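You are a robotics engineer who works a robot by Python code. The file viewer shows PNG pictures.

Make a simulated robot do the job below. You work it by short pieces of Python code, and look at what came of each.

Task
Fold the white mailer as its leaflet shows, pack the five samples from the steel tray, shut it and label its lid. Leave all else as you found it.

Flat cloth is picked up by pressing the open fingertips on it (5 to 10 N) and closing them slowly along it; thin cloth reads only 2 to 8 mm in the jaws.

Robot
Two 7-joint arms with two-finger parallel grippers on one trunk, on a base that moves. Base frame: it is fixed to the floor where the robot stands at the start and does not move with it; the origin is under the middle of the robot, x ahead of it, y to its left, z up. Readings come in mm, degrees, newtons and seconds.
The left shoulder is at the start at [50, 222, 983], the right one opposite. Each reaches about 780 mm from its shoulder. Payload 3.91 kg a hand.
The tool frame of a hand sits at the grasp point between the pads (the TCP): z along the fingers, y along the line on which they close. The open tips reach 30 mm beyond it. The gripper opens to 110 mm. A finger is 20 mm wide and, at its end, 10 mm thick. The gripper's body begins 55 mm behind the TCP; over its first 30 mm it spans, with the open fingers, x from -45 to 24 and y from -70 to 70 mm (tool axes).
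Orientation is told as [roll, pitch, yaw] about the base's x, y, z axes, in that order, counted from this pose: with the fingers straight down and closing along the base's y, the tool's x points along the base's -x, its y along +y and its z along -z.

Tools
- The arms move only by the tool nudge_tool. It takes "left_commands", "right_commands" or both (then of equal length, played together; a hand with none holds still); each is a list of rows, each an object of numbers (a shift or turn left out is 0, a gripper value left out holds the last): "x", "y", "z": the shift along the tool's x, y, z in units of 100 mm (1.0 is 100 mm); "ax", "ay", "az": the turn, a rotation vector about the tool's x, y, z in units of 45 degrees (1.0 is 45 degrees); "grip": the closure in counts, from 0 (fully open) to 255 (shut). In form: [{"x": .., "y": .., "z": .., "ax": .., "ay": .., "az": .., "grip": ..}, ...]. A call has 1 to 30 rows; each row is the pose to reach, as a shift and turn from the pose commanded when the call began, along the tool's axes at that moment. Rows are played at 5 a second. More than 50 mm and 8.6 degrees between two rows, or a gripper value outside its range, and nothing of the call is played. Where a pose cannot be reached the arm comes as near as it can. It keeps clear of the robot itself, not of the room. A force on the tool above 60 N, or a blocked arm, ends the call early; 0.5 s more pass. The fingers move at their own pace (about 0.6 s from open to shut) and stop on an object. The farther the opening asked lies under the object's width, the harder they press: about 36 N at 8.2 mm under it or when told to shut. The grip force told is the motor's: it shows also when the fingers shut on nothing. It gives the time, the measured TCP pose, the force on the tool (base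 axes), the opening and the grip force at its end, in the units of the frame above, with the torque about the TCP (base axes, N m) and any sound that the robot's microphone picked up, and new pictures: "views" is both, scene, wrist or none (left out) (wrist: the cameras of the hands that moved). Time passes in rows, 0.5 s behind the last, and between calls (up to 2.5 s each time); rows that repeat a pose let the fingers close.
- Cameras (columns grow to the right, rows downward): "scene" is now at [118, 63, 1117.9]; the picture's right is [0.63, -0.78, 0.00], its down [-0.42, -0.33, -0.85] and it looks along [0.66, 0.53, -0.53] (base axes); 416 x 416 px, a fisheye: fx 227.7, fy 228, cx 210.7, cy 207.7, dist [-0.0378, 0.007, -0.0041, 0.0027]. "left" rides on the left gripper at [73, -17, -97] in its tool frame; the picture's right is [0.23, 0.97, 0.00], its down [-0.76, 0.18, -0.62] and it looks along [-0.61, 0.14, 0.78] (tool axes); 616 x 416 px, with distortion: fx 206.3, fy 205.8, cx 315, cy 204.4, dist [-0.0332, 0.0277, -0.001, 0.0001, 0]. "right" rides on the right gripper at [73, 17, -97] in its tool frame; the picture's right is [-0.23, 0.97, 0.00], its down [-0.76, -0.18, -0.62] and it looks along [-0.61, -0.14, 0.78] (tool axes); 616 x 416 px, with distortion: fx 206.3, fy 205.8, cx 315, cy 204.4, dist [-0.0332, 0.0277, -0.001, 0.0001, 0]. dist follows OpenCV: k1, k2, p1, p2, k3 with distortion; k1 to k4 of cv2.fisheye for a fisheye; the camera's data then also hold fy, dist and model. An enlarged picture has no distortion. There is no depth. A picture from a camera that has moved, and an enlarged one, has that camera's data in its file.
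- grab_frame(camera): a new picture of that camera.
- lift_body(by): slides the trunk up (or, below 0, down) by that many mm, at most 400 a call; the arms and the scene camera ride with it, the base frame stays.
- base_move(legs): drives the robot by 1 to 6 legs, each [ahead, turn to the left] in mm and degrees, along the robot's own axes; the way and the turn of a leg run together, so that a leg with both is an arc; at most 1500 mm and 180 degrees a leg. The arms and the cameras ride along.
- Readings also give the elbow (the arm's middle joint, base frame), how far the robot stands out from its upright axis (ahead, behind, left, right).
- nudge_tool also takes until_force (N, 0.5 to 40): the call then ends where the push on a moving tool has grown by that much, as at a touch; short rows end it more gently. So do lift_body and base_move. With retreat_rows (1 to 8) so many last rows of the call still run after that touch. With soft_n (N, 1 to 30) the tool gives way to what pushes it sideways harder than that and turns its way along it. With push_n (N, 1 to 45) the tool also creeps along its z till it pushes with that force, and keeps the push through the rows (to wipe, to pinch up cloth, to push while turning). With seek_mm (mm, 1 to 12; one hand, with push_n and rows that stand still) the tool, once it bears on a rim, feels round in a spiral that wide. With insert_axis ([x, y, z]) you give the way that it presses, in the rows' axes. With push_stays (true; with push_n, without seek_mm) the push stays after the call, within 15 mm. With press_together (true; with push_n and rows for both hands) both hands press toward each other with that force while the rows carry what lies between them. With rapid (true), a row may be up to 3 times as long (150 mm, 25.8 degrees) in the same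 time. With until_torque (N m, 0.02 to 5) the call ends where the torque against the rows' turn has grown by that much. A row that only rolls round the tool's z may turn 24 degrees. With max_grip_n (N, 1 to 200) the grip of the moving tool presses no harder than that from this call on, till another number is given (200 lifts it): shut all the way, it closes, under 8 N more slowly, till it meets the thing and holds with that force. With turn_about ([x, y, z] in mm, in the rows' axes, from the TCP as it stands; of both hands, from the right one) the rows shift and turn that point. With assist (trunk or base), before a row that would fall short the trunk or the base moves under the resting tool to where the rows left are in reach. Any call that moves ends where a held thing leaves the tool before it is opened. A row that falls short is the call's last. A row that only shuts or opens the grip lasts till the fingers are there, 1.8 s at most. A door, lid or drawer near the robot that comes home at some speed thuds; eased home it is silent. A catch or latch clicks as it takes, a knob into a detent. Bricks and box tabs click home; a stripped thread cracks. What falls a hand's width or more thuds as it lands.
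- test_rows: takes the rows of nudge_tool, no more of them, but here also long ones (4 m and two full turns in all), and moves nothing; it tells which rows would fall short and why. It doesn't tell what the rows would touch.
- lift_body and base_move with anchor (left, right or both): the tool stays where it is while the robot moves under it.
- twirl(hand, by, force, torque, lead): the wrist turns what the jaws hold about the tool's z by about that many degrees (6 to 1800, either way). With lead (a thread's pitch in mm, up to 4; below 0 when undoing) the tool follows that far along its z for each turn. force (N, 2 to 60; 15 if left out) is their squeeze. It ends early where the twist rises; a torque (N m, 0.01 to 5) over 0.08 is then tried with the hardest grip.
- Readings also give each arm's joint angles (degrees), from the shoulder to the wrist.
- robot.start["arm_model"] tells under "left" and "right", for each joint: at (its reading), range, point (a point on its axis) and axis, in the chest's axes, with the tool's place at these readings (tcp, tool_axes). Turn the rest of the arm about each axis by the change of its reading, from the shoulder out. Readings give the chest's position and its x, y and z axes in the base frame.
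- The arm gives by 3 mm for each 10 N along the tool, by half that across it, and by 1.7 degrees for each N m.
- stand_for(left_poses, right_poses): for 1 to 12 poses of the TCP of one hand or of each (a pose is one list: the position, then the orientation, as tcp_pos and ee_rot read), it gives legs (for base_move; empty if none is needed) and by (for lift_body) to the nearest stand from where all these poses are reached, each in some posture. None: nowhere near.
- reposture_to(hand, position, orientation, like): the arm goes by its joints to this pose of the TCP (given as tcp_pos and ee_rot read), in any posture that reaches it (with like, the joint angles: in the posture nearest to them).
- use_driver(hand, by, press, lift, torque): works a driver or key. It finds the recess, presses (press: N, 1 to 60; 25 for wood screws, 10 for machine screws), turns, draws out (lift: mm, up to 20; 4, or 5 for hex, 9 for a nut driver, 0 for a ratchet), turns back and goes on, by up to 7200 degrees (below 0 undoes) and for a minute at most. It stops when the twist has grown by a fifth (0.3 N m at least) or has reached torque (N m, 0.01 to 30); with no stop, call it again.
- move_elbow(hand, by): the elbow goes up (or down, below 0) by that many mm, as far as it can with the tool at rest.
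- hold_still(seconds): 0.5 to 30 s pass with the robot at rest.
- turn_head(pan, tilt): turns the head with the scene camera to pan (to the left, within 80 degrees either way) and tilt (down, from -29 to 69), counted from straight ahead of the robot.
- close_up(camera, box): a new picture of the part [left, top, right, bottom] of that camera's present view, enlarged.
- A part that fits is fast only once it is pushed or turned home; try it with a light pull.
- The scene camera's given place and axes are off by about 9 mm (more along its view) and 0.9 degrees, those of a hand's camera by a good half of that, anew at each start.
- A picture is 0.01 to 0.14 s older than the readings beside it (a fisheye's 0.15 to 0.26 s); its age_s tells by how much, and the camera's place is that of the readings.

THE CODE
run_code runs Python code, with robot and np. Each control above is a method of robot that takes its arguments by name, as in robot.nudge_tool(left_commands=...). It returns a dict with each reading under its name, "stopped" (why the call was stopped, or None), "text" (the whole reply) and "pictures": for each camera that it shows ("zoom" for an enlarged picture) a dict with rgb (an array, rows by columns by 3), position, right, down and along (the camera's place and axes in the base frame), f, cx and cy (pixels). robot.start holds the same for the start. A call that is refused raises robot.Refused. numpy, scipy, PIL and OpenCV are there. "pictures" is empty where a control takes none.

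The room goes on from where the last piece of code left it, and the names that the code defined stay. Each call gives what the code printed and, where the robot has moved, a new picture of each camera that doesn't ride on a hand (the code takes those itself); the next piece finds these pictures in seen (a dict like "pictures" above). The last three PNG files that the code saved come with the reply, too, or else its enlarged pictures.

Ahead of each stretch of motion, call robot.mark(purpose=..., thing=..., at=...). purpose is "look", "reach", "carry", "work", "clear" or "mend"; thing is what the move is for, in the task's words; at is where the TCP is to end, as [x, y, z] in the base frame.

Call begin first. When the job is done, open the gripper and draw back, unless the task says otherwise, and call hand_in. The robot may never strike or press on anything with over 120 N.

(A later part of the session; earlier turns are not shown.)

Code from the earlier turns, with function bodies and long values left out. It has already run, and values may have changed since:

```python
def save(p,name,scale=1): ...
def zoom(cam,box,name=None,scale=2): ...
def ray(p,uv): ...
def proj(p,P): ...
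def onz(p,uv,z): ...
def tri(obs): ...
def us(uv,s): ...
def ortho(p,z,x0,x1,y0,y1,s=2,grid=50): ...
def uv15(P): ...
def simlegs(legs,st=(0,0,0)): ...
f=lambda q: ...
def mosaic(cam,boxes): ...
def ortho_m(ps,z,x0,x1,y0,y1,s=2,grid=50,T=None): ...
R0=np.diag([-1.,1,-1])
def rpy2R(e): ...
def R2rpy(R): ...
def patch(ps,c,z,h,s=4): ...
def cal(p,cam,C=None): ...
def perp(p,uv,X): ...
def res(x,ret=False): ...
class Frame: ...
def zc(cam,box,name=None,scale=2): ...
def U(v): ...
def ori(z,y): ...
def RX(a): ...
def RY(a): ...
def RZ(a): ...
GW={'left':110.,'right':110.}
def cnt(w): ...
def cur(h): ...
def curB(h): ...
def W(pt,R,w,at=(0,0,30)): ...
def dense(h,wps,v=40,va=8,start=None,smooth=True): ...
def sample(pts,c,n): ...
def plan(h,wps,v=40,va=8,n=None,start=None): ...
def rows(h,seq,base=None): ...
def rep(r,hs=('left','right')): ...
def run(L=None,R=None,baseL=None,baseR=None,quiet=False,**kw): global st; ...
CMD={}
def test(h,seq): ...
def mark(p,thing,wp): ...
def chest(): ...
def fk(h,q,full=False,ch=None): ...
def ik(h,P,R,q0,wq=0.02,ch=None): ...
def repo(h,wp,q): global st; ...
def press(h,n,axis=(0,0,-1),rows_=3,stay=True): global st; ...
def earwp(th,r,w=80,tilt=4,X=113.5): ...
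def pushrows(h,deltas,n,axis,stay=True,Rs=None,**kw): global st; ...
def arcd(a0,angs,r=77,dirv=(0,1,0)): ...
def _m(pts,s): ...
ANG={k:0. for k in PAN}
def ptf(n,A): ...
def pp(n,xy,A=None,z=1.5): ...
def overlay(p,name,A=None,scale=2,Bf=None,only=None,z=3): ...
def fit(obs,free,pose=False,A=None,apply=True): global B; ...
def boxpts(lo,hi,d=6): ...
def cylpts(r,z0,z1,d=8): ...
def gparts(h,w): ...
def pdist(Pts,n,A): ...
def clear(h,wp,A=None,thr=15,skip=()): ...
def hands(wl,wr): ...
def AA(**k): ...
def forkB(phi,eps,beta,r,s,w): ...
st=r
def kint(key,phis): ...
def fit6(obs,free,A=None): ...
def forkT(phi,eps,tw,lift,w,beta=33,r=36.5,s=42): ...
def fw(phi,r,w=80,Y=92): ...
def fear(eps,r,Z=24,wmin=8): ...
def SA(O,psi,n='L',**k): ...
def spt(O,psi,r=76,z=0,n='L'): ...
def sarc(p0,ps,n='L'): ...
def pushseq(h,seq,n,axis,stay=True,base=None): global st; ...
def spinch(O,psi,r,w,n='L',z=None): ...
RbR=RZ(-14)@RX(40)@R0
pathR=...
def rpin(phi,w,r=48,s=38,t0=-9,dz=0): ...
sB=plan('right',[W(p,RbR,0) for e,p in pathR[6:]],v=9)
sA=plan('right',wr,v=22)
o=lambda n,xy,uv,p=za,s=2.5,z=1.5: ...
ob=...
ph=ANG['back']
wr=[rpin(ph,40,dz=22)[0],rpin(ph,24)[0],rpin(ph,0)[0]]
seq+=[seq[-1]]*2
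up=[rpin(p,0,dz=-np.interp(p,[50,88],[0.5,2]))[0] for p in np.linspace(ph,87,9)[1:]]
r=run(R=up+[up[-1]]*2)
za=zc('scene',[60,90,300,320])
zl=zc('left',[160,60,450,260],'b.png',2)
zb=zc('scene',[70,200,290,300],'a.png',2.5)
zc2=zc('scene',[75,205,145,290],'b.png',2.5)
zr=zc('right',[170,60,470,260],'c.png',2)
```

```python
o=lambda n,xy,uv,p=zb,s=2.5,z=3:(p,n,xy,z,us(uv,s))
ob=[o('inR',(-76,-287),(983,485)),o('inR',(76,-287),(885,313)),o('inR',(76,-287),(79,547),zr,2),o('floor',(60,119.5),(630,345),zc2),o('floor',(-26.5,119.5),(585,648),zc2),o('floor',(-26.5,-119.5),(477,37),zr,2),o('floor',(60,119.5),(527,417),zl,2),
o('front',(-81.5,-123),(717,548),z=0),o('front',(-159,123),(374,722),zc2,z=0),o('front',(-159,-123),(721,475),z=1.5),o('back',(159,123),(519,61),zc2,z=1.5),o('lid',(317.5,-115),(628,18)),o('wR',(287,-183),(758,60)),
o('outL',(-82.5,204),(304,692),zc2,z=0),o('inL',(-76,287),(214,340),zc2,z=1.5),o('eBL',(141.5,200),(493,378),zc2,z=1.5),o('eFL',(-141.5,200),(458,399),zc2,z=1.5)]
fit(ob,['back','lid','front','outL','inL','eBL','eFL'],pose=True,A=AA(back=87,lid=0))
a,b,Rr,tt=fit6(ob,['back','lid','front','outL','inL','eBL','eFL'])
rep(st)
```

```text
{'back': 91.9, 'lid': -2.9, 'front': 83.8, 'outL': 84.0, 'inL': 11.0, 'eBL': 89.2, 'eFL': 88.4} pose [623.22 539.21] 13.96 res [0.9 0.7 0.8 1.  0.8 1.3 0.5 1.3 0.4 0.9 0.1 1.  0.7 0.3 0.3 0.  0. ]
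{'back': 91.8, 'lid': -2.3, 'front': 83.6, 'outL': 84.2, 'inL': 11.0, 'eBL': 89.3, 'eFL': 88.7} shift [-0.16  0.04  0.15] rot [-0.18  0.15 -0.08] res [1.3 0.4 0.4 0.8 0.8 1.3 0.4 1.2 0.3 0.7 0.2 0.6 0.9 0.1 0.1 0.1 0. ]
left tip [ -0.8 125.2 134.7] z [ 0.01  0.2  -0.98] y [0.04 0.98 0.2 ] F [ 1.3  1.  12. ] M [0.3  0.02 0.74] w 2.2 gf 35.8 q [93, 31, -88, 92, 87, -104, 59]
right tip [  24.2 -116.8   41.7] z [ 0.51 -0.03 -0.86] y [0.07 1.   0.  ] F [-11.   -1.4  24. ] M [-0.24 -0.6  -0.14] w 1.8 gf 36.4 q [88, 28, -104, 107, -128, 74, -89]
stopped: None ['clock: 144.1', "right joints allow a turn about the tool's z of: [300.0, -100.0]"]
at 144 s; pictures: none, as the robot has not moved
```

```python
P,R_=curB('right'); h=np.array([81.5,0,1.5])
def rrot(a,d): Rr=RY(a); return (h+Rr@(P-h)+np.array(d),Rr@R_,0)
mark('work','white mailer, back wall upright',rrot(4,[-3,0,1]))
r=run(R=[rrot(4.2*t,np.array([-3.5,0,1])*t) for t in (.33,.66,1,1,1)]); print(r.get('right_mean force'))
ANG.update(back=88,brL=5.5,inL=5.5)
Rd=RX(5)@R0
def apush(O,psi,w,r=49.5,Rt=Rd): return W(spt(O,psi,r,0),Rt,w,(0,w/2,30))
P,R_=curB('left')
seq=[apush(85,12,12,Rt=RX(9)@R0),apush(87,16,30,Rt=RX(7)@R0)]+[apush(88.5,p,42) for p in (24,34,45,56,67,78,88,97,105,105,105)]
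for s_,p in zip(seq[2::2],(24,45,67,88,105)): print(clear('left',s_,SA(88.5,p),thr=12,skip=('inL',)),round(hands(s_,(*curB('right'),3))))
mark('work','white mailer, left inner wall',seq[-1])
r=run(L=seq); print(r.get('left_mean force')); rep(r,['right'])
za=zc('scene',[60,160,200,300]); overlay(za,'a.png',SA(88.5,105),2.5)
zl=zc('left',[160,60,480,280],'b.png',2)
```

```text
right tip [  26.1 -117.8   42.6] z [ 0.45 -0.03 -0.89] y [ 0.06  1.   -0.  ] F [-5.5  0.6 16. ] M [-0.06 -0.74  0.  ] w 1.8 gf 36.2 q [89, 28, -103, 104, -122, 74, -94]
stopped: None ['clock: 145.2', "right joints allow a turn about the tool's z of: [300.0, -90.0]"]
[-4.93, -1.15, 16.98]
[] 64
[] 46
[] 31
[] 24
[] 22
left tip [-1.3 51.1 67.5] z [-0.    0.08 -1.  ] y [0.03 1.   0.08] F [-0.5  1.8  3.4] M [ 0.16  0.01 -0.03] w 42.5 gf 0.8 q [84, 24, -88, 88, 83, -94, 64]
stopped: None ['clock: 147.9', "left joints allow a turn about the tool's z of: [230.0, -110.0]"]
[-0.74, 1.76, 3.6]
right tip [  26.4 -117.9   42.6] z [ 0.45 -0.03 -0.89] y [ 0.06  1.   -0.  ] F [-5.7 -0.8 17. ] M [-0.03 -0.7  -0.01] w 1.8 gf 35.8 q [89, 28, -103, 104, -122, 74, -94]
stopped: None ['clock: 147.9', "left joints allow a turn about the tool's z of: [230.0, -110.0]"]
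at 148 s; pictures: scene, a.png, b.png
```

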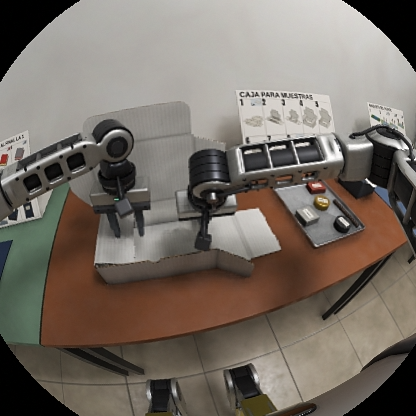

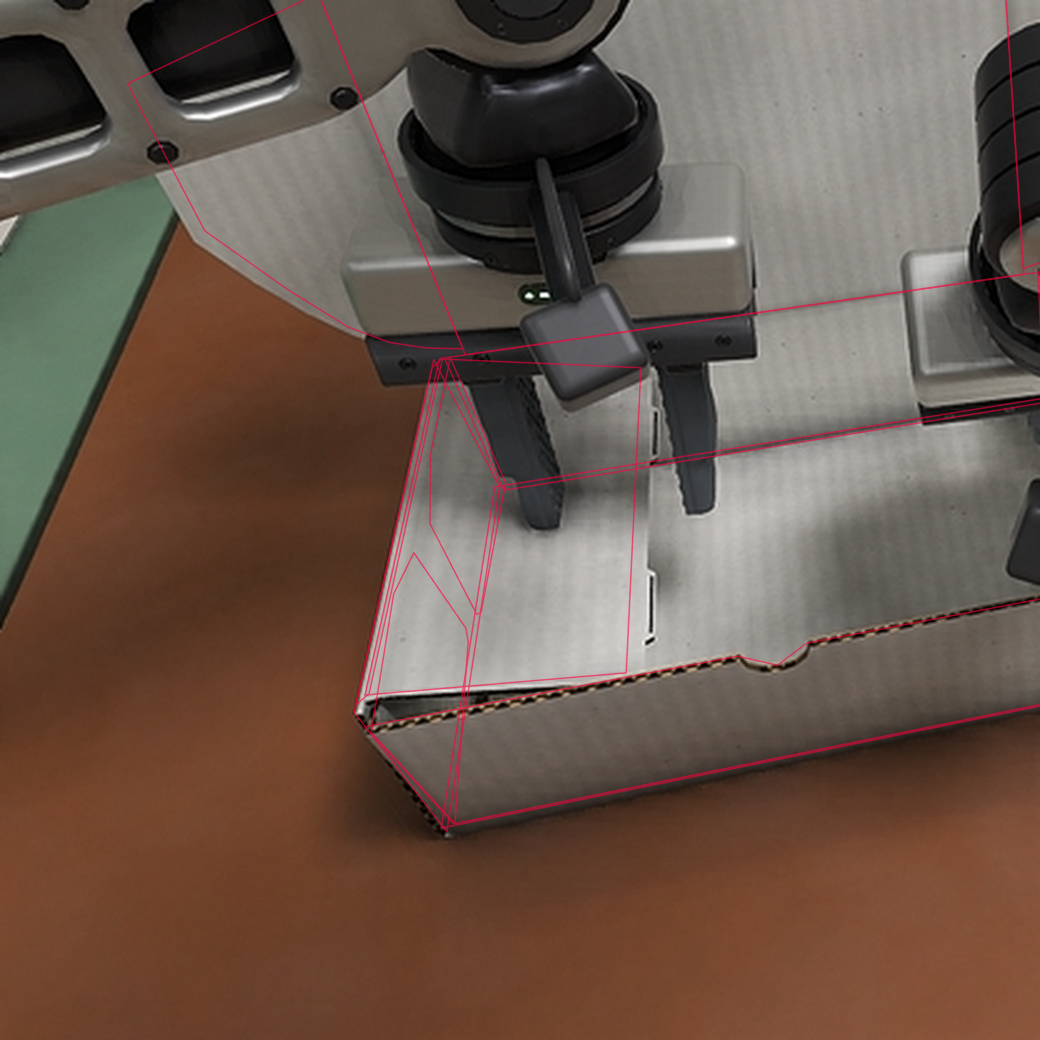

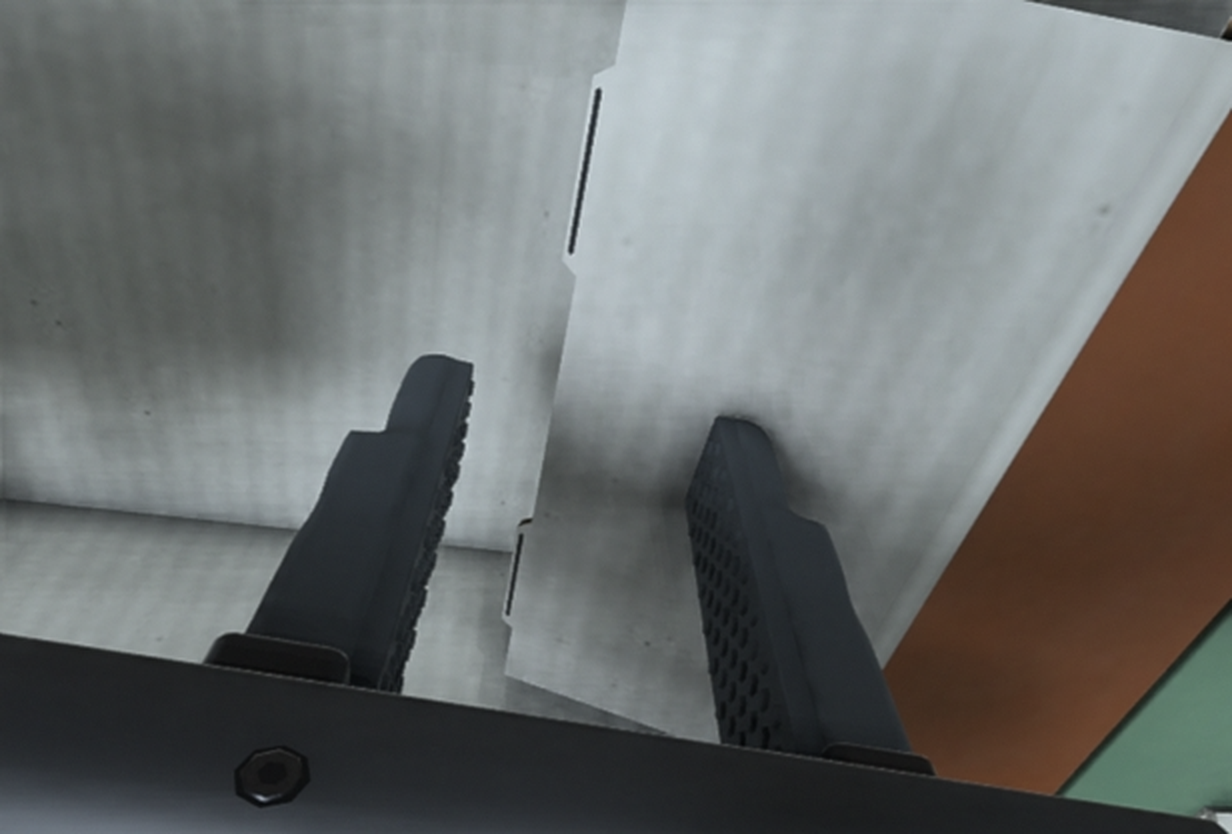

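```python
o=lambda n,xy,uv,p=za,s=2.5,z=0:(p,n,xy,z,us(uv,s))
ob=[o('inL',(-27,287),(646,571)),o('inL',(-58,287),(645,646)),o('inL',(27,287),(652,464)),o('inL',(-27,287),(575,275),zl,2),o('inL',(-58,287),(615,65),zl,2),o('inL',(76,287),(506,675),zl,2),o('outL',(-82.5,204),(357,713)),o('inL',(-79,211),(367,697))]
fit(ob,['outL','brL','inL'],A=SA(88.5,108))
print(pp('inL',[(0,211),(0,287)],z=0))
P,R_=curB('left'); e=P+R_@[0,21,30]; Ri,ti=ptf('inL',ANG); print(e,Ri.T@(e-ti))
zz=zc('scene',[85,250,125,290],'a.png',2.5)
```

```text
{'outL': 90.7, 'brL': 84.2, 'inL': 24.4} pose [623.22 539.21] 13.96 res [0.2 2.  0.8 1.4 2.5 1.4 1.1 4.6]
[[  0.   118.12  81.04]
 [  0.    46.36  55.99]]
[-0.76 72.01 69.14] [ -0.76 258.45  -3.96]
at 148 s; pictures: a.png
```

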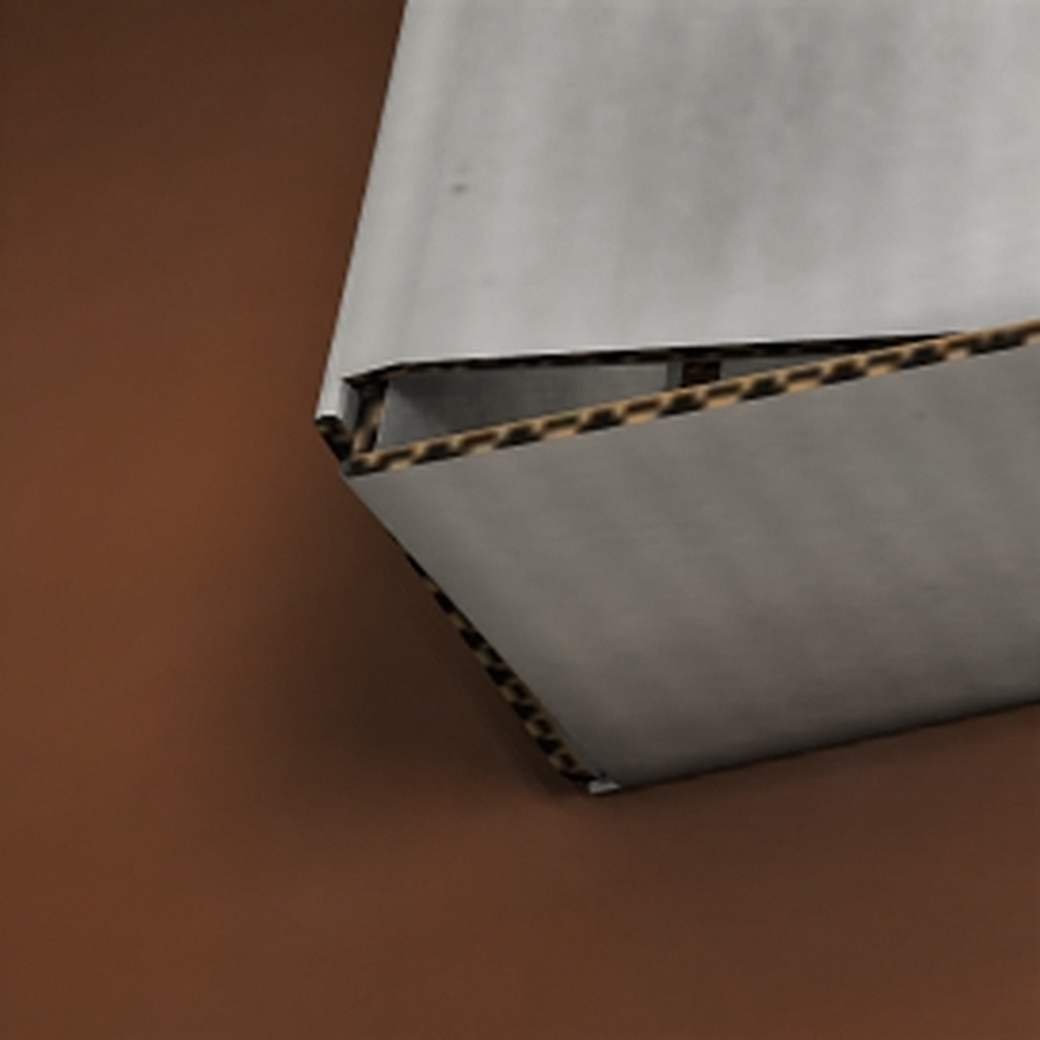

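```python
P,R_=curB('left'); ah=P+R_@[0,31,30]; ah[0]=0; print(ah)
def top(g,r,H=(118.5,81.8),s=1): g=np.radians(g); return np.array([0,s*(H[0]-r*np.cos(g)),H[1]-r*np.sin(g)])
sq=[W(ah,Rd,w,(0,w/2+10,30)) for w in (30,16,3,3)]
sq+=[W(top(11,37.8),Rd,3,(0,11.5,30)),W(top(5,38),Rd,3,(0,11.5,30))]
bh=top(-5,60.5,(119,82.3))
sq+=[W(bh,Rd,w,(0,-w/2-10,30)) for w in (3,10,20,31,42,53,62,68,68)]
def bpad(g,r,ya,tilt,dz=0,s=1):
    p=top(g,r,(119.5-1.5*np.sin(np.radians(g)),79.5+1.5*np.cos(np.radians(g))+dz),s); w=(ya-abs(p[1]))/np.cos(np.radians(tilt))
    return W(p,RX(s*tilt)@R0,w,(0,-s*w/2,30))
sq+=[bpad(g,50.5,ya,t,dz) for g,ya,t,dz in [(4,136,5,1),(12,135,5,.5),(20,132,4,0),(28,130.5,3,0),(36,129.5,2,0),(44,129,1,0),(52,129,0,0),(52,129,0,0),(52,129,0,0)]]
for s_ in sq[::3]: print((s_[0]+30*s_[1][:,2]).round(1),round(s_[2]),round(hands(s_,(*curB('right'),3))))
r=run(L=sq); print(r.get('left_mean force')); rep(r,['right'])
za=zc('scene',[60,180,190,310]); overlay(za,'a.png',AA(outL=90,brL=85,inL=57),2.5)
zl=zc('left',[160,30,480,280],'b.png',2)
```

```text
[ 0.   81.98 69.93]
[ 0.  57.1 67.7] 30 25
[ 0.  70.5 68.9] 3 39
[ 0.  70.2 88.6] 3 40
[ 0.  84.1 89.8] 31 54
[ 0.  99.6 91.1] 62 70
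[  0.  102.5  81.4] 67 72
[  0.  102.4  58.6] 56 72
[  0.  108.1  40.6] 42 82
left tip [  3.5 103.4  79.4] z [ 0.    0.06 -1.  ] y [-0.    1.    0.06] F [ 1.4 -0.5  8.4] M [ 0.2  -0.03 -0.03] w 41.5 gf 0.4 q [85, 32, -86, 92, 84, -95, 61]
stopped: stopped in row 22 (left hand): the force on the tool passed its limit at 63 N (the readings are from after the stop); the commanded pose is now the measured one ['clock: 152.8', "left joints allow a turn about the tool's z of: [230.0, -110.0]", 'stops so far: 1, the hardest at 63 N', 'stopped in row 22 (left hand): the force on the tool passed its limit at 63 N (the readings are from after the stop); the commanded pose is now the measured one']
None
right tip [  29.9 -118.3   42. ] z [ 0.46 -0.02 -0.89] y [0.06 1.   0.  ] F [ 1.  -0.   3.5] M [ 0.03 -0.24  0.02] w 1.8 gf 36.3 q [89, 28, -103, 104, -122, 73, -94]
stopped: stopped in row 22 (left hand): the force on the tool passed its limit at 63 N (the readings are from after the stop); the commanded pose is now the measured one ['clock: 152.8', "left joints allow a turn about the tool's z of: [230.0, -110.0]", 'stops so far: 1, the hardest at 63 N', 'stopped in row 22 (left hand): the force on the tool passed its limit at 63 N (the readings are from after the stop); the commanded pose is now the measured one']
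at 153 s; hardest force stop 63 N; pictures: scene, a.png, b.png
```

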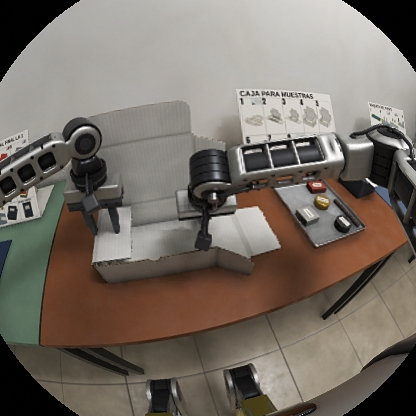

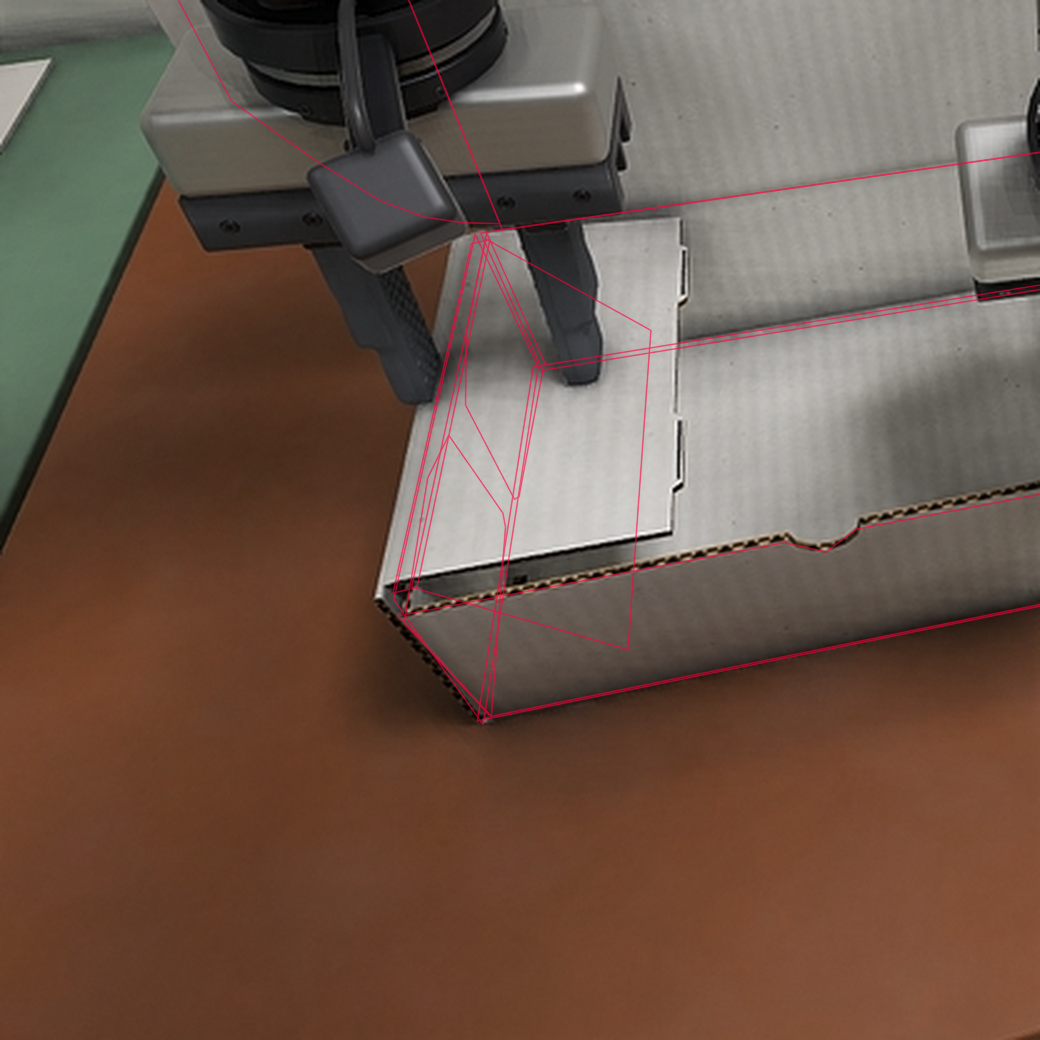

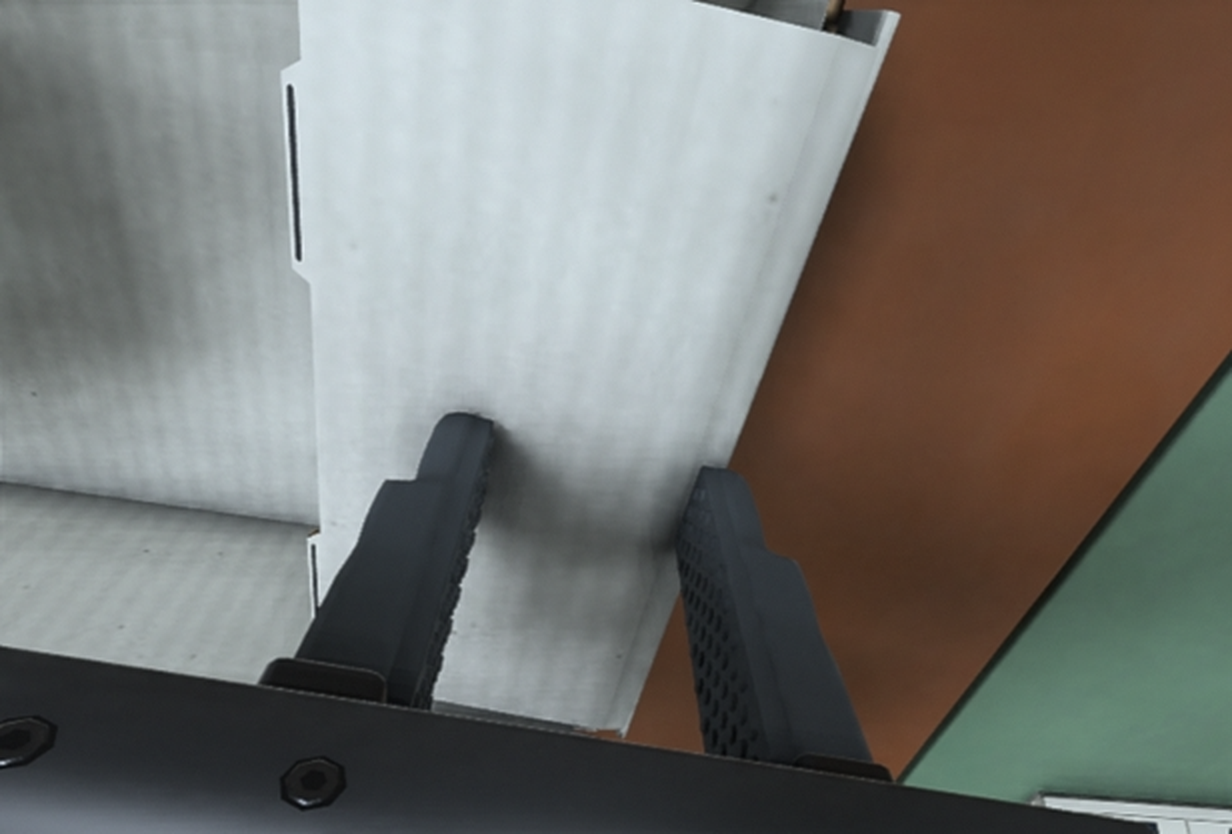

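```python
GW['left']=41.5
def lag(seq,w0,k=1):
    ws_=[w0]*k+[s[2] for s in seq]; seq=list(seq)+[seq[-1]]*k
    return [(s[0],s[1],w) for s,w in zip(seq,ws_)]
P,R_=curB('left'); bp=P+R_@[0,-20.75,30]; print(bp)
bp=bp+[-1,0,0.5]
sq=[W(bp,RX(t)@R0,w,(0,-w/2,30)) for t,w in ((7,41.5),(10,41.5),(10,48),(10,56),(10,64),(10,68))]
def bpad2(g,r,ya,tilt,dz=0):
    a=bpad(g,r,ya,tilt,dz); return (a[0]+[2,0,0],a[1],a[2])
sq+=[bpad2(g,r_,ya,t,dz) for g,r_,ya,t,dz in [(12,37,149,7,.5),(19,38,148,4,0),(26,39,147,1,0),(30,40,146,0,0),(30,40,146,0,0)]]
sq=lag(sq,41.5)
Pr,Rr=curB('right')
mark('mend','white mailer, left inner wall',sq[-1])
r=run(L=sq,R=[(Pr+[0,0,-1.3*min(i+1,3)],Rr,0) for i in range(len(sq))])
P,R_=curB('left'); print(P+R_@[0,-GW['left']/2,30],P+R_@[0,GW['left']/2,30])
za=zc('scene',[60,180,190,310]); overlay(za,'a.png',AA(outL=90,brL=85,inL=35),2.5)
zl=zc('left',[160,30,480,280],'b.png',2)
```

```text
[ 3.51 82.71 78.02]
left tip [  2.4 115.   59.2] z [ 0.01 -0.02 -1.  ] y [ 0.    1.   -0.02] F [-0.  -1.4  3.2] M [-0.08  0.01  0.01] w 62.2 gf 0.9 q [81, 37, -85, 94, 83, -89, 58]
right tip [  29.7 -118.    41.8] z [ 0.46 -0.02 -0.89] y [0.06 1.   0.  ] F [ 0.   0.  10.4] M [-0.08 -0.2   0.03] w 1.8 gf 35.7 q [89, 28, -103, 104, -123, 73, -94]
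stopped: None ['clock: 156.1', "left joints allow a turn about the tool's z of: [230.0, -110.0]", "right joints allow a turn about the tool's z of: [300.0, -90.0]", 'stops so far: 1, the hardest at 63 N']
[ 2.37 84.05 59.91] [  2.44 145.93  58.51]
at 156 s; pictures: scene, a.png, b.png
```

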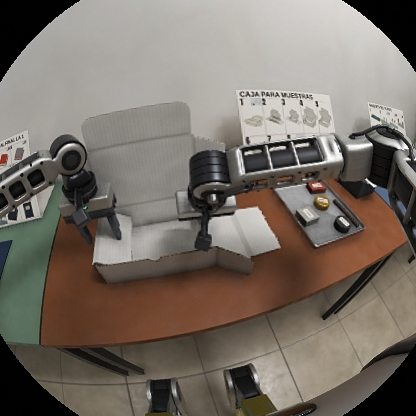

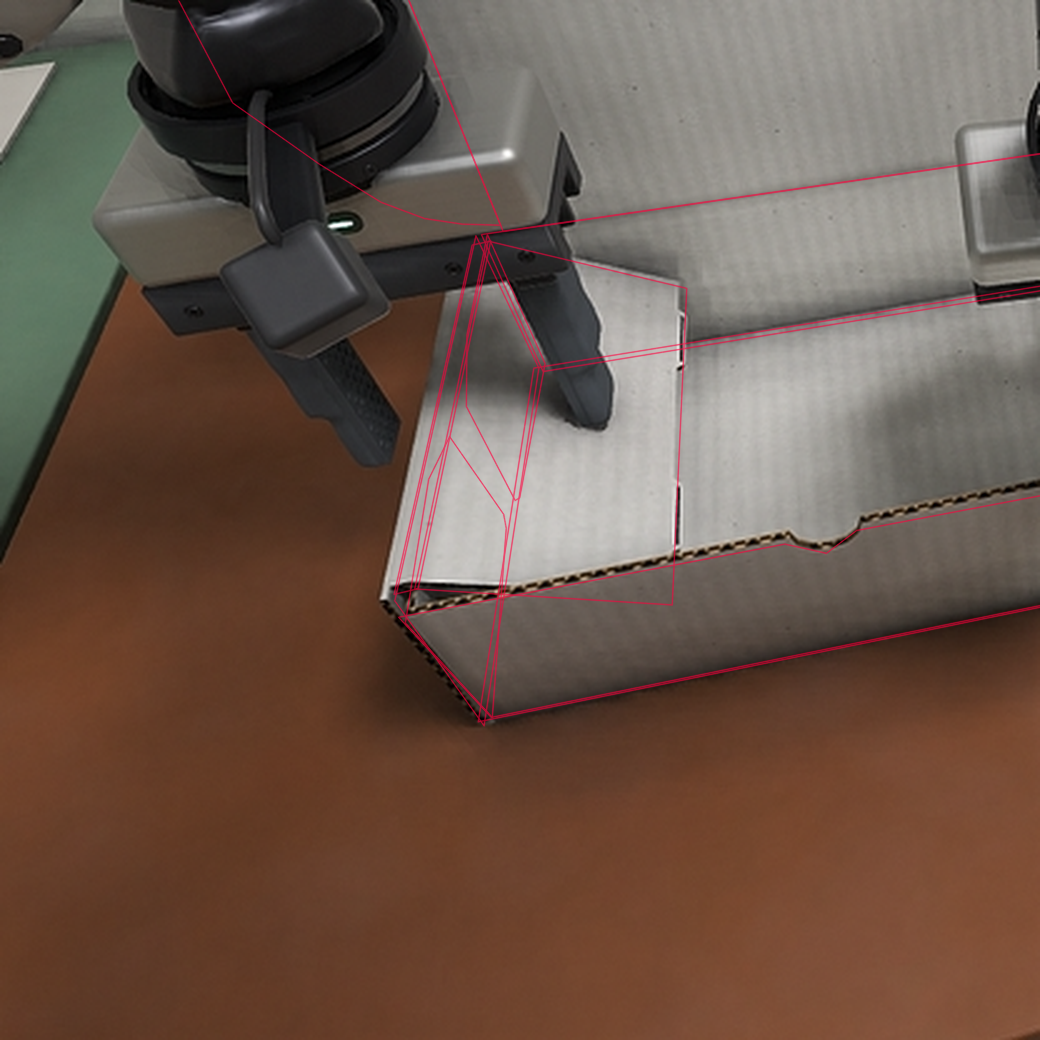

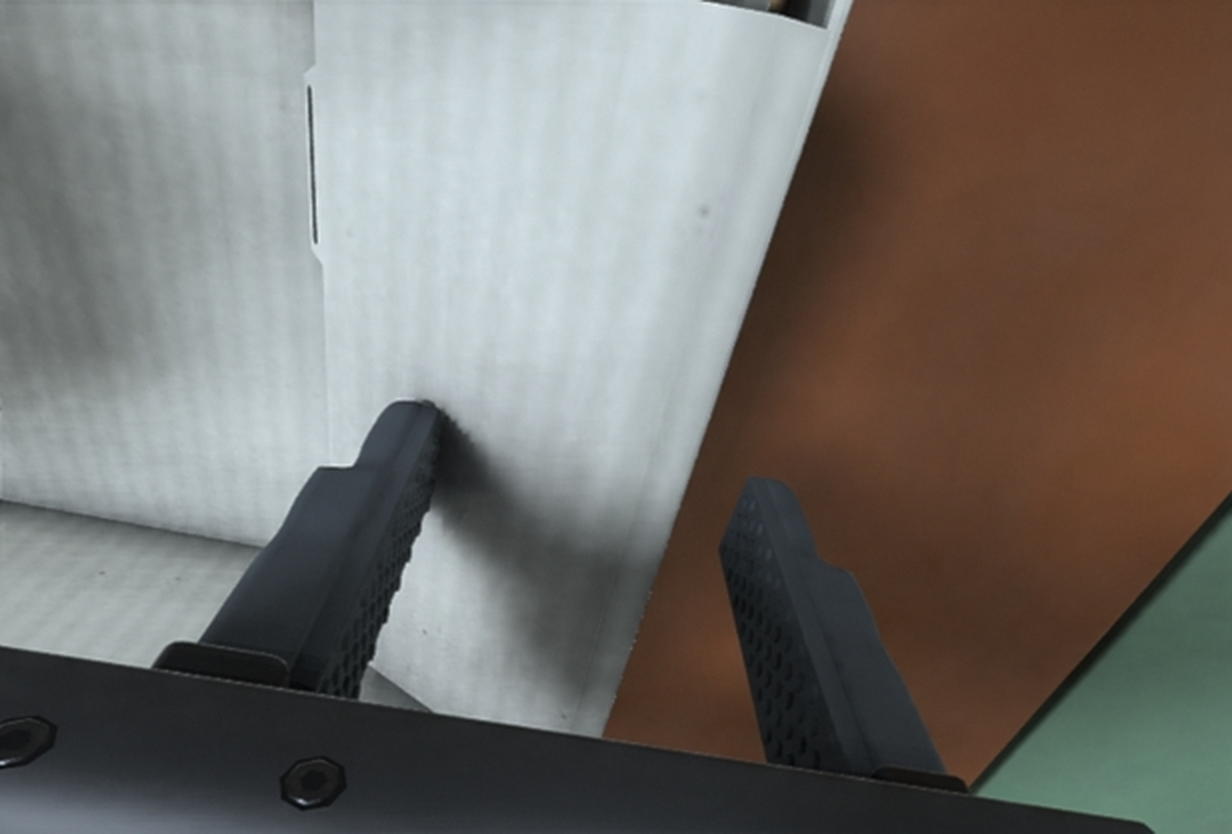

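```python
sq=[bpad2(g,r_,ya,0,dz) for g,r_,ya,dz in [(32,41,138,0),(36,43,131,0),(42,45,129,0),(48,47,128.5,0),(54,49,128.5,0),(60,50,128.5,0),(66,50.5,128.5,0),(70,50.5,128.5,.3),(70,50.5,128.5,.3)]]
sq=lag(sq,GW['left'])
mark('work','white mailer, left inner wall',sq[-1])
r=run(L=sq+[sq[-1]],baseL=CMD['left']); print(r.get('left_mean force')); rep(r,['right'])
P,R_=curB('left'); w=r['left_gripper_width']; print(P+R_@[0,-w/2,30],P+R_@[0,w/2,30])
za=zc('scene',[70,200,160,300],'a.png',2.5)
zl=zc('left',[160,0,480,250],'b.png',2)
zr=zc('right',[400,0,616,220],'c.png',2)
```

```text
left tip [  1.9 113.3  29.9] z [ 0.   -0.01 -1.  ] y [-0.    1.   -0.01] F [-0.  -1.  -0.4] M [-0.05 -0.03  0.04] w 27.4 gf 1.7 q [79, 36, -87, 93, 81, -86, 58]
stopped: None ['clock: 159.0', "left joints allow a turn about the tool's z of: [230.0, -110.0]", 'stops so far: 1, the hardest at 63 N']
[0.16, -1.98, 0.87]
right tip [  29.7 -117.8   41.8] z [ 0.46 -0.02 -0.89] y [0.06 1.   0.  ] F [-0.3 -0.4 11.5] M [ 0.01 -0.19  0.  ] w 1.8 gf 36.1 q [88, 28, -103, 104, -123, 73, -94]
stopped: None ['clock: 159.0', "left joints allow a turn about the tool's z of: [230.0, -110.0]", 'stops so far: 1, the hardest at 63 N']
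[ 1.89 99.64 30.07] [  1.83 127.04  29.73]
at 159 s; pictures: scene, a.png, b.png, c.png
```

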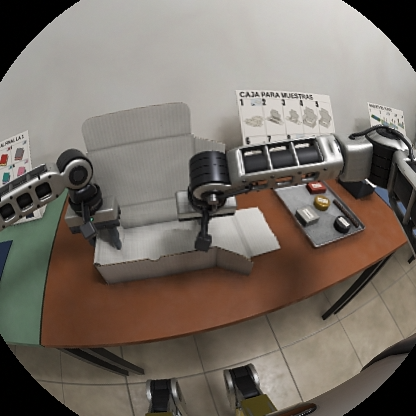

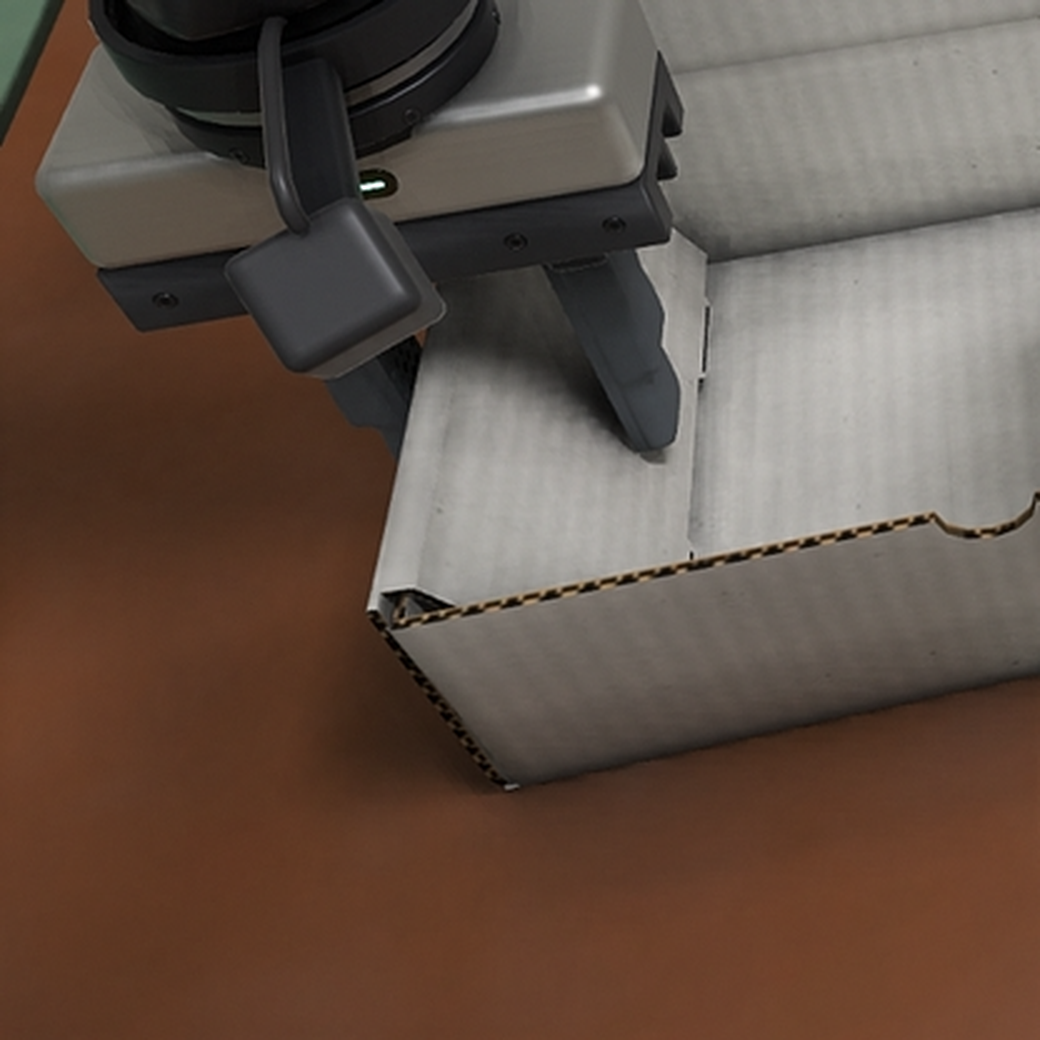

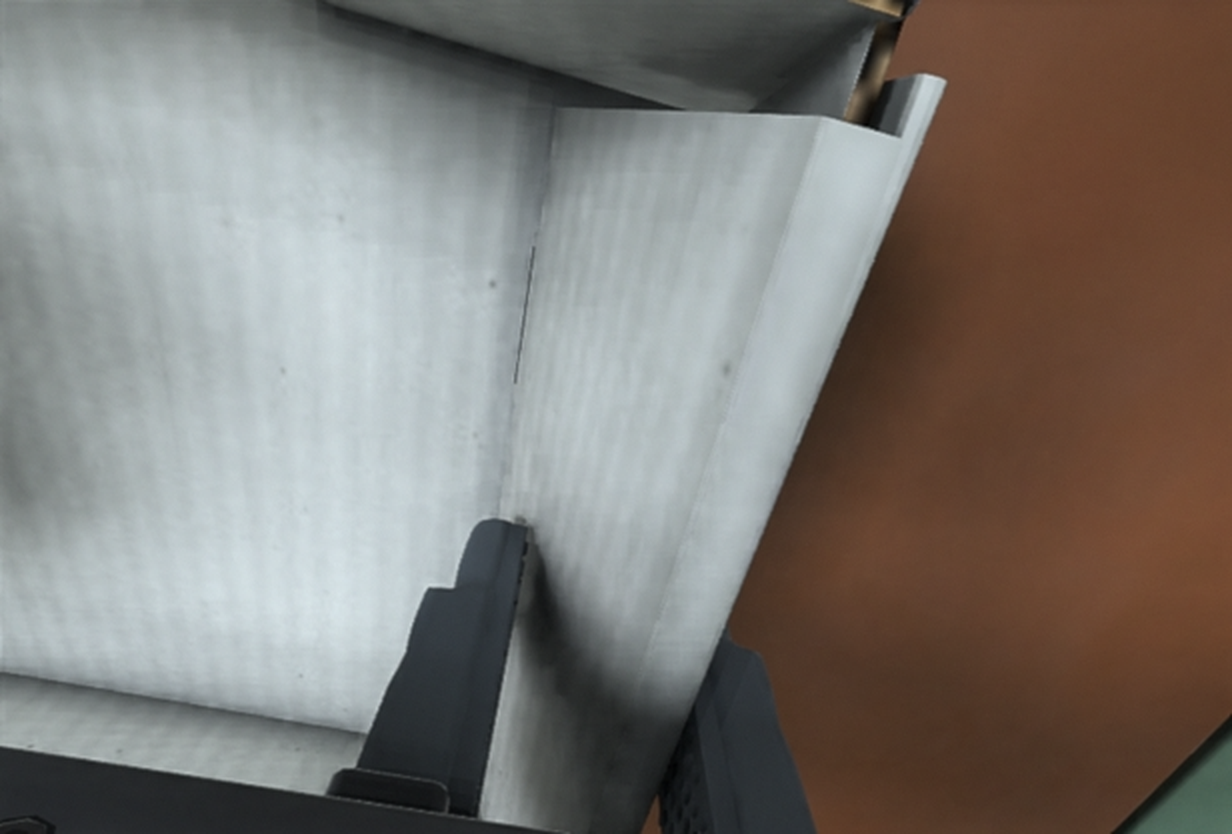

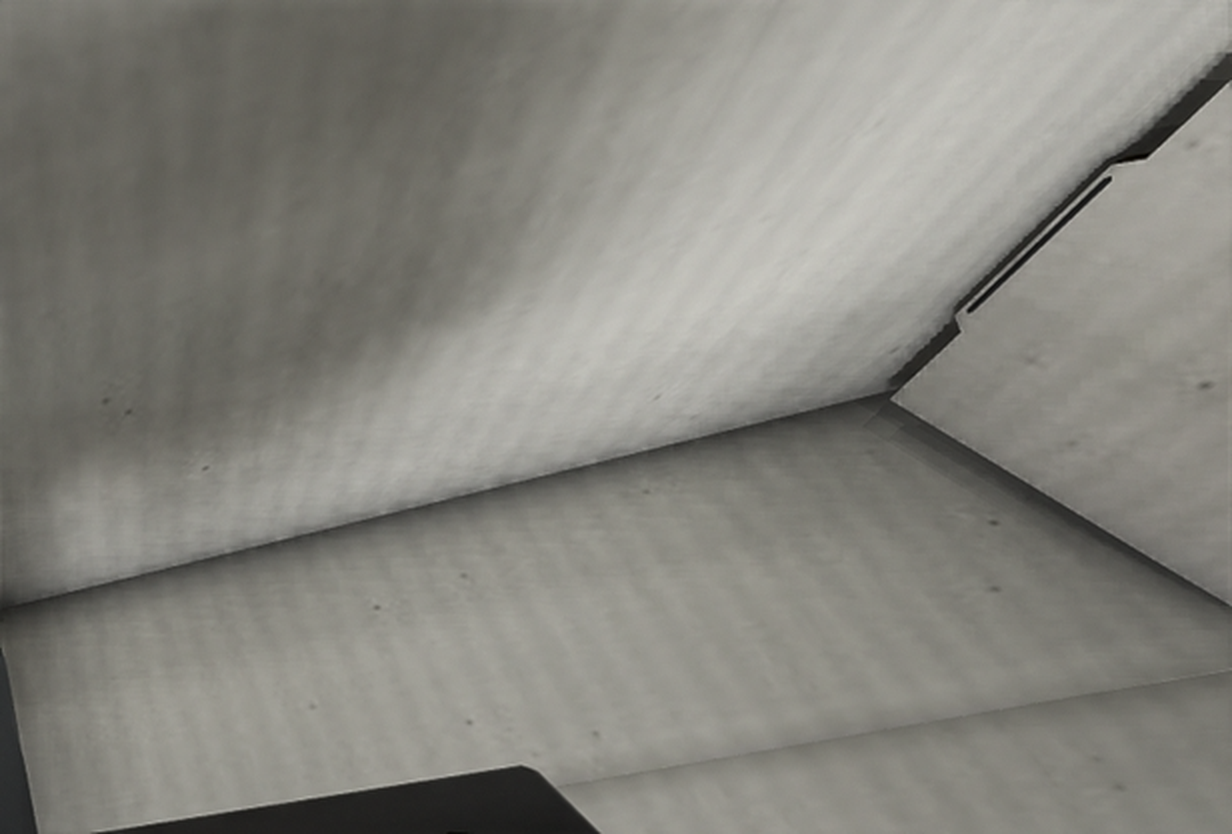

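```python
P,R_=curB('left')
sq=[W([2,y,30],R0,w) for y,w in [(115.5,25),(117.5,21),(119.5,17),(121.5,13),(123,9),(123,5.5),(123,5.5),(123,5.5)]]
sq=lag(sq,GW['left'])
r=run(L=sq+[sq[-1]]); print(r.get('left_mean force')); rep(r,['right'])
za=zc('scene',[70,200,160,300],'a.png',2.5)
zl=zc('left',[200,0,480,200],'b.png',2)
zr=zc('right',[480,30,616,150],'c.png',2)
```

```text
left tip [  2.7 120.3  30.8] z [ 0.   -0.03 -1.  ] y [ 0.    1.   -0.03] F [ 1.9 -6.5  0.9] M [-0.66  0.09  0.13] w 19.2 gf 27.6 q [78, 38, -87, 93, 82, -86, 57]
stopped: None ['clock: 161.4', "left joints allow a turn about the tool's z of: [230.0, -110.0]", 'stops so far: 1, the hardest at 63 N']
[3.58, -6.05, 0.9]
right tip [  28.2 -115.3   42.4] z [ 0.46 -0.02 -0.89] y [0.05 1.   0.01] F [-0.9  1.7 10.4] M [-0.   -0.22  0.13] w 1.8 gf 36.1 q [88, 28, -103, 104, -123, 73, -94]
stopped: None ['clock: 161.4', "left joints allow a turn about the tool's z of: [230.0, -110.0]", 'stops so far: 1, the hardest at 63 N']
at 161 s; pictures: scene, a.png, b.png, c.png
```

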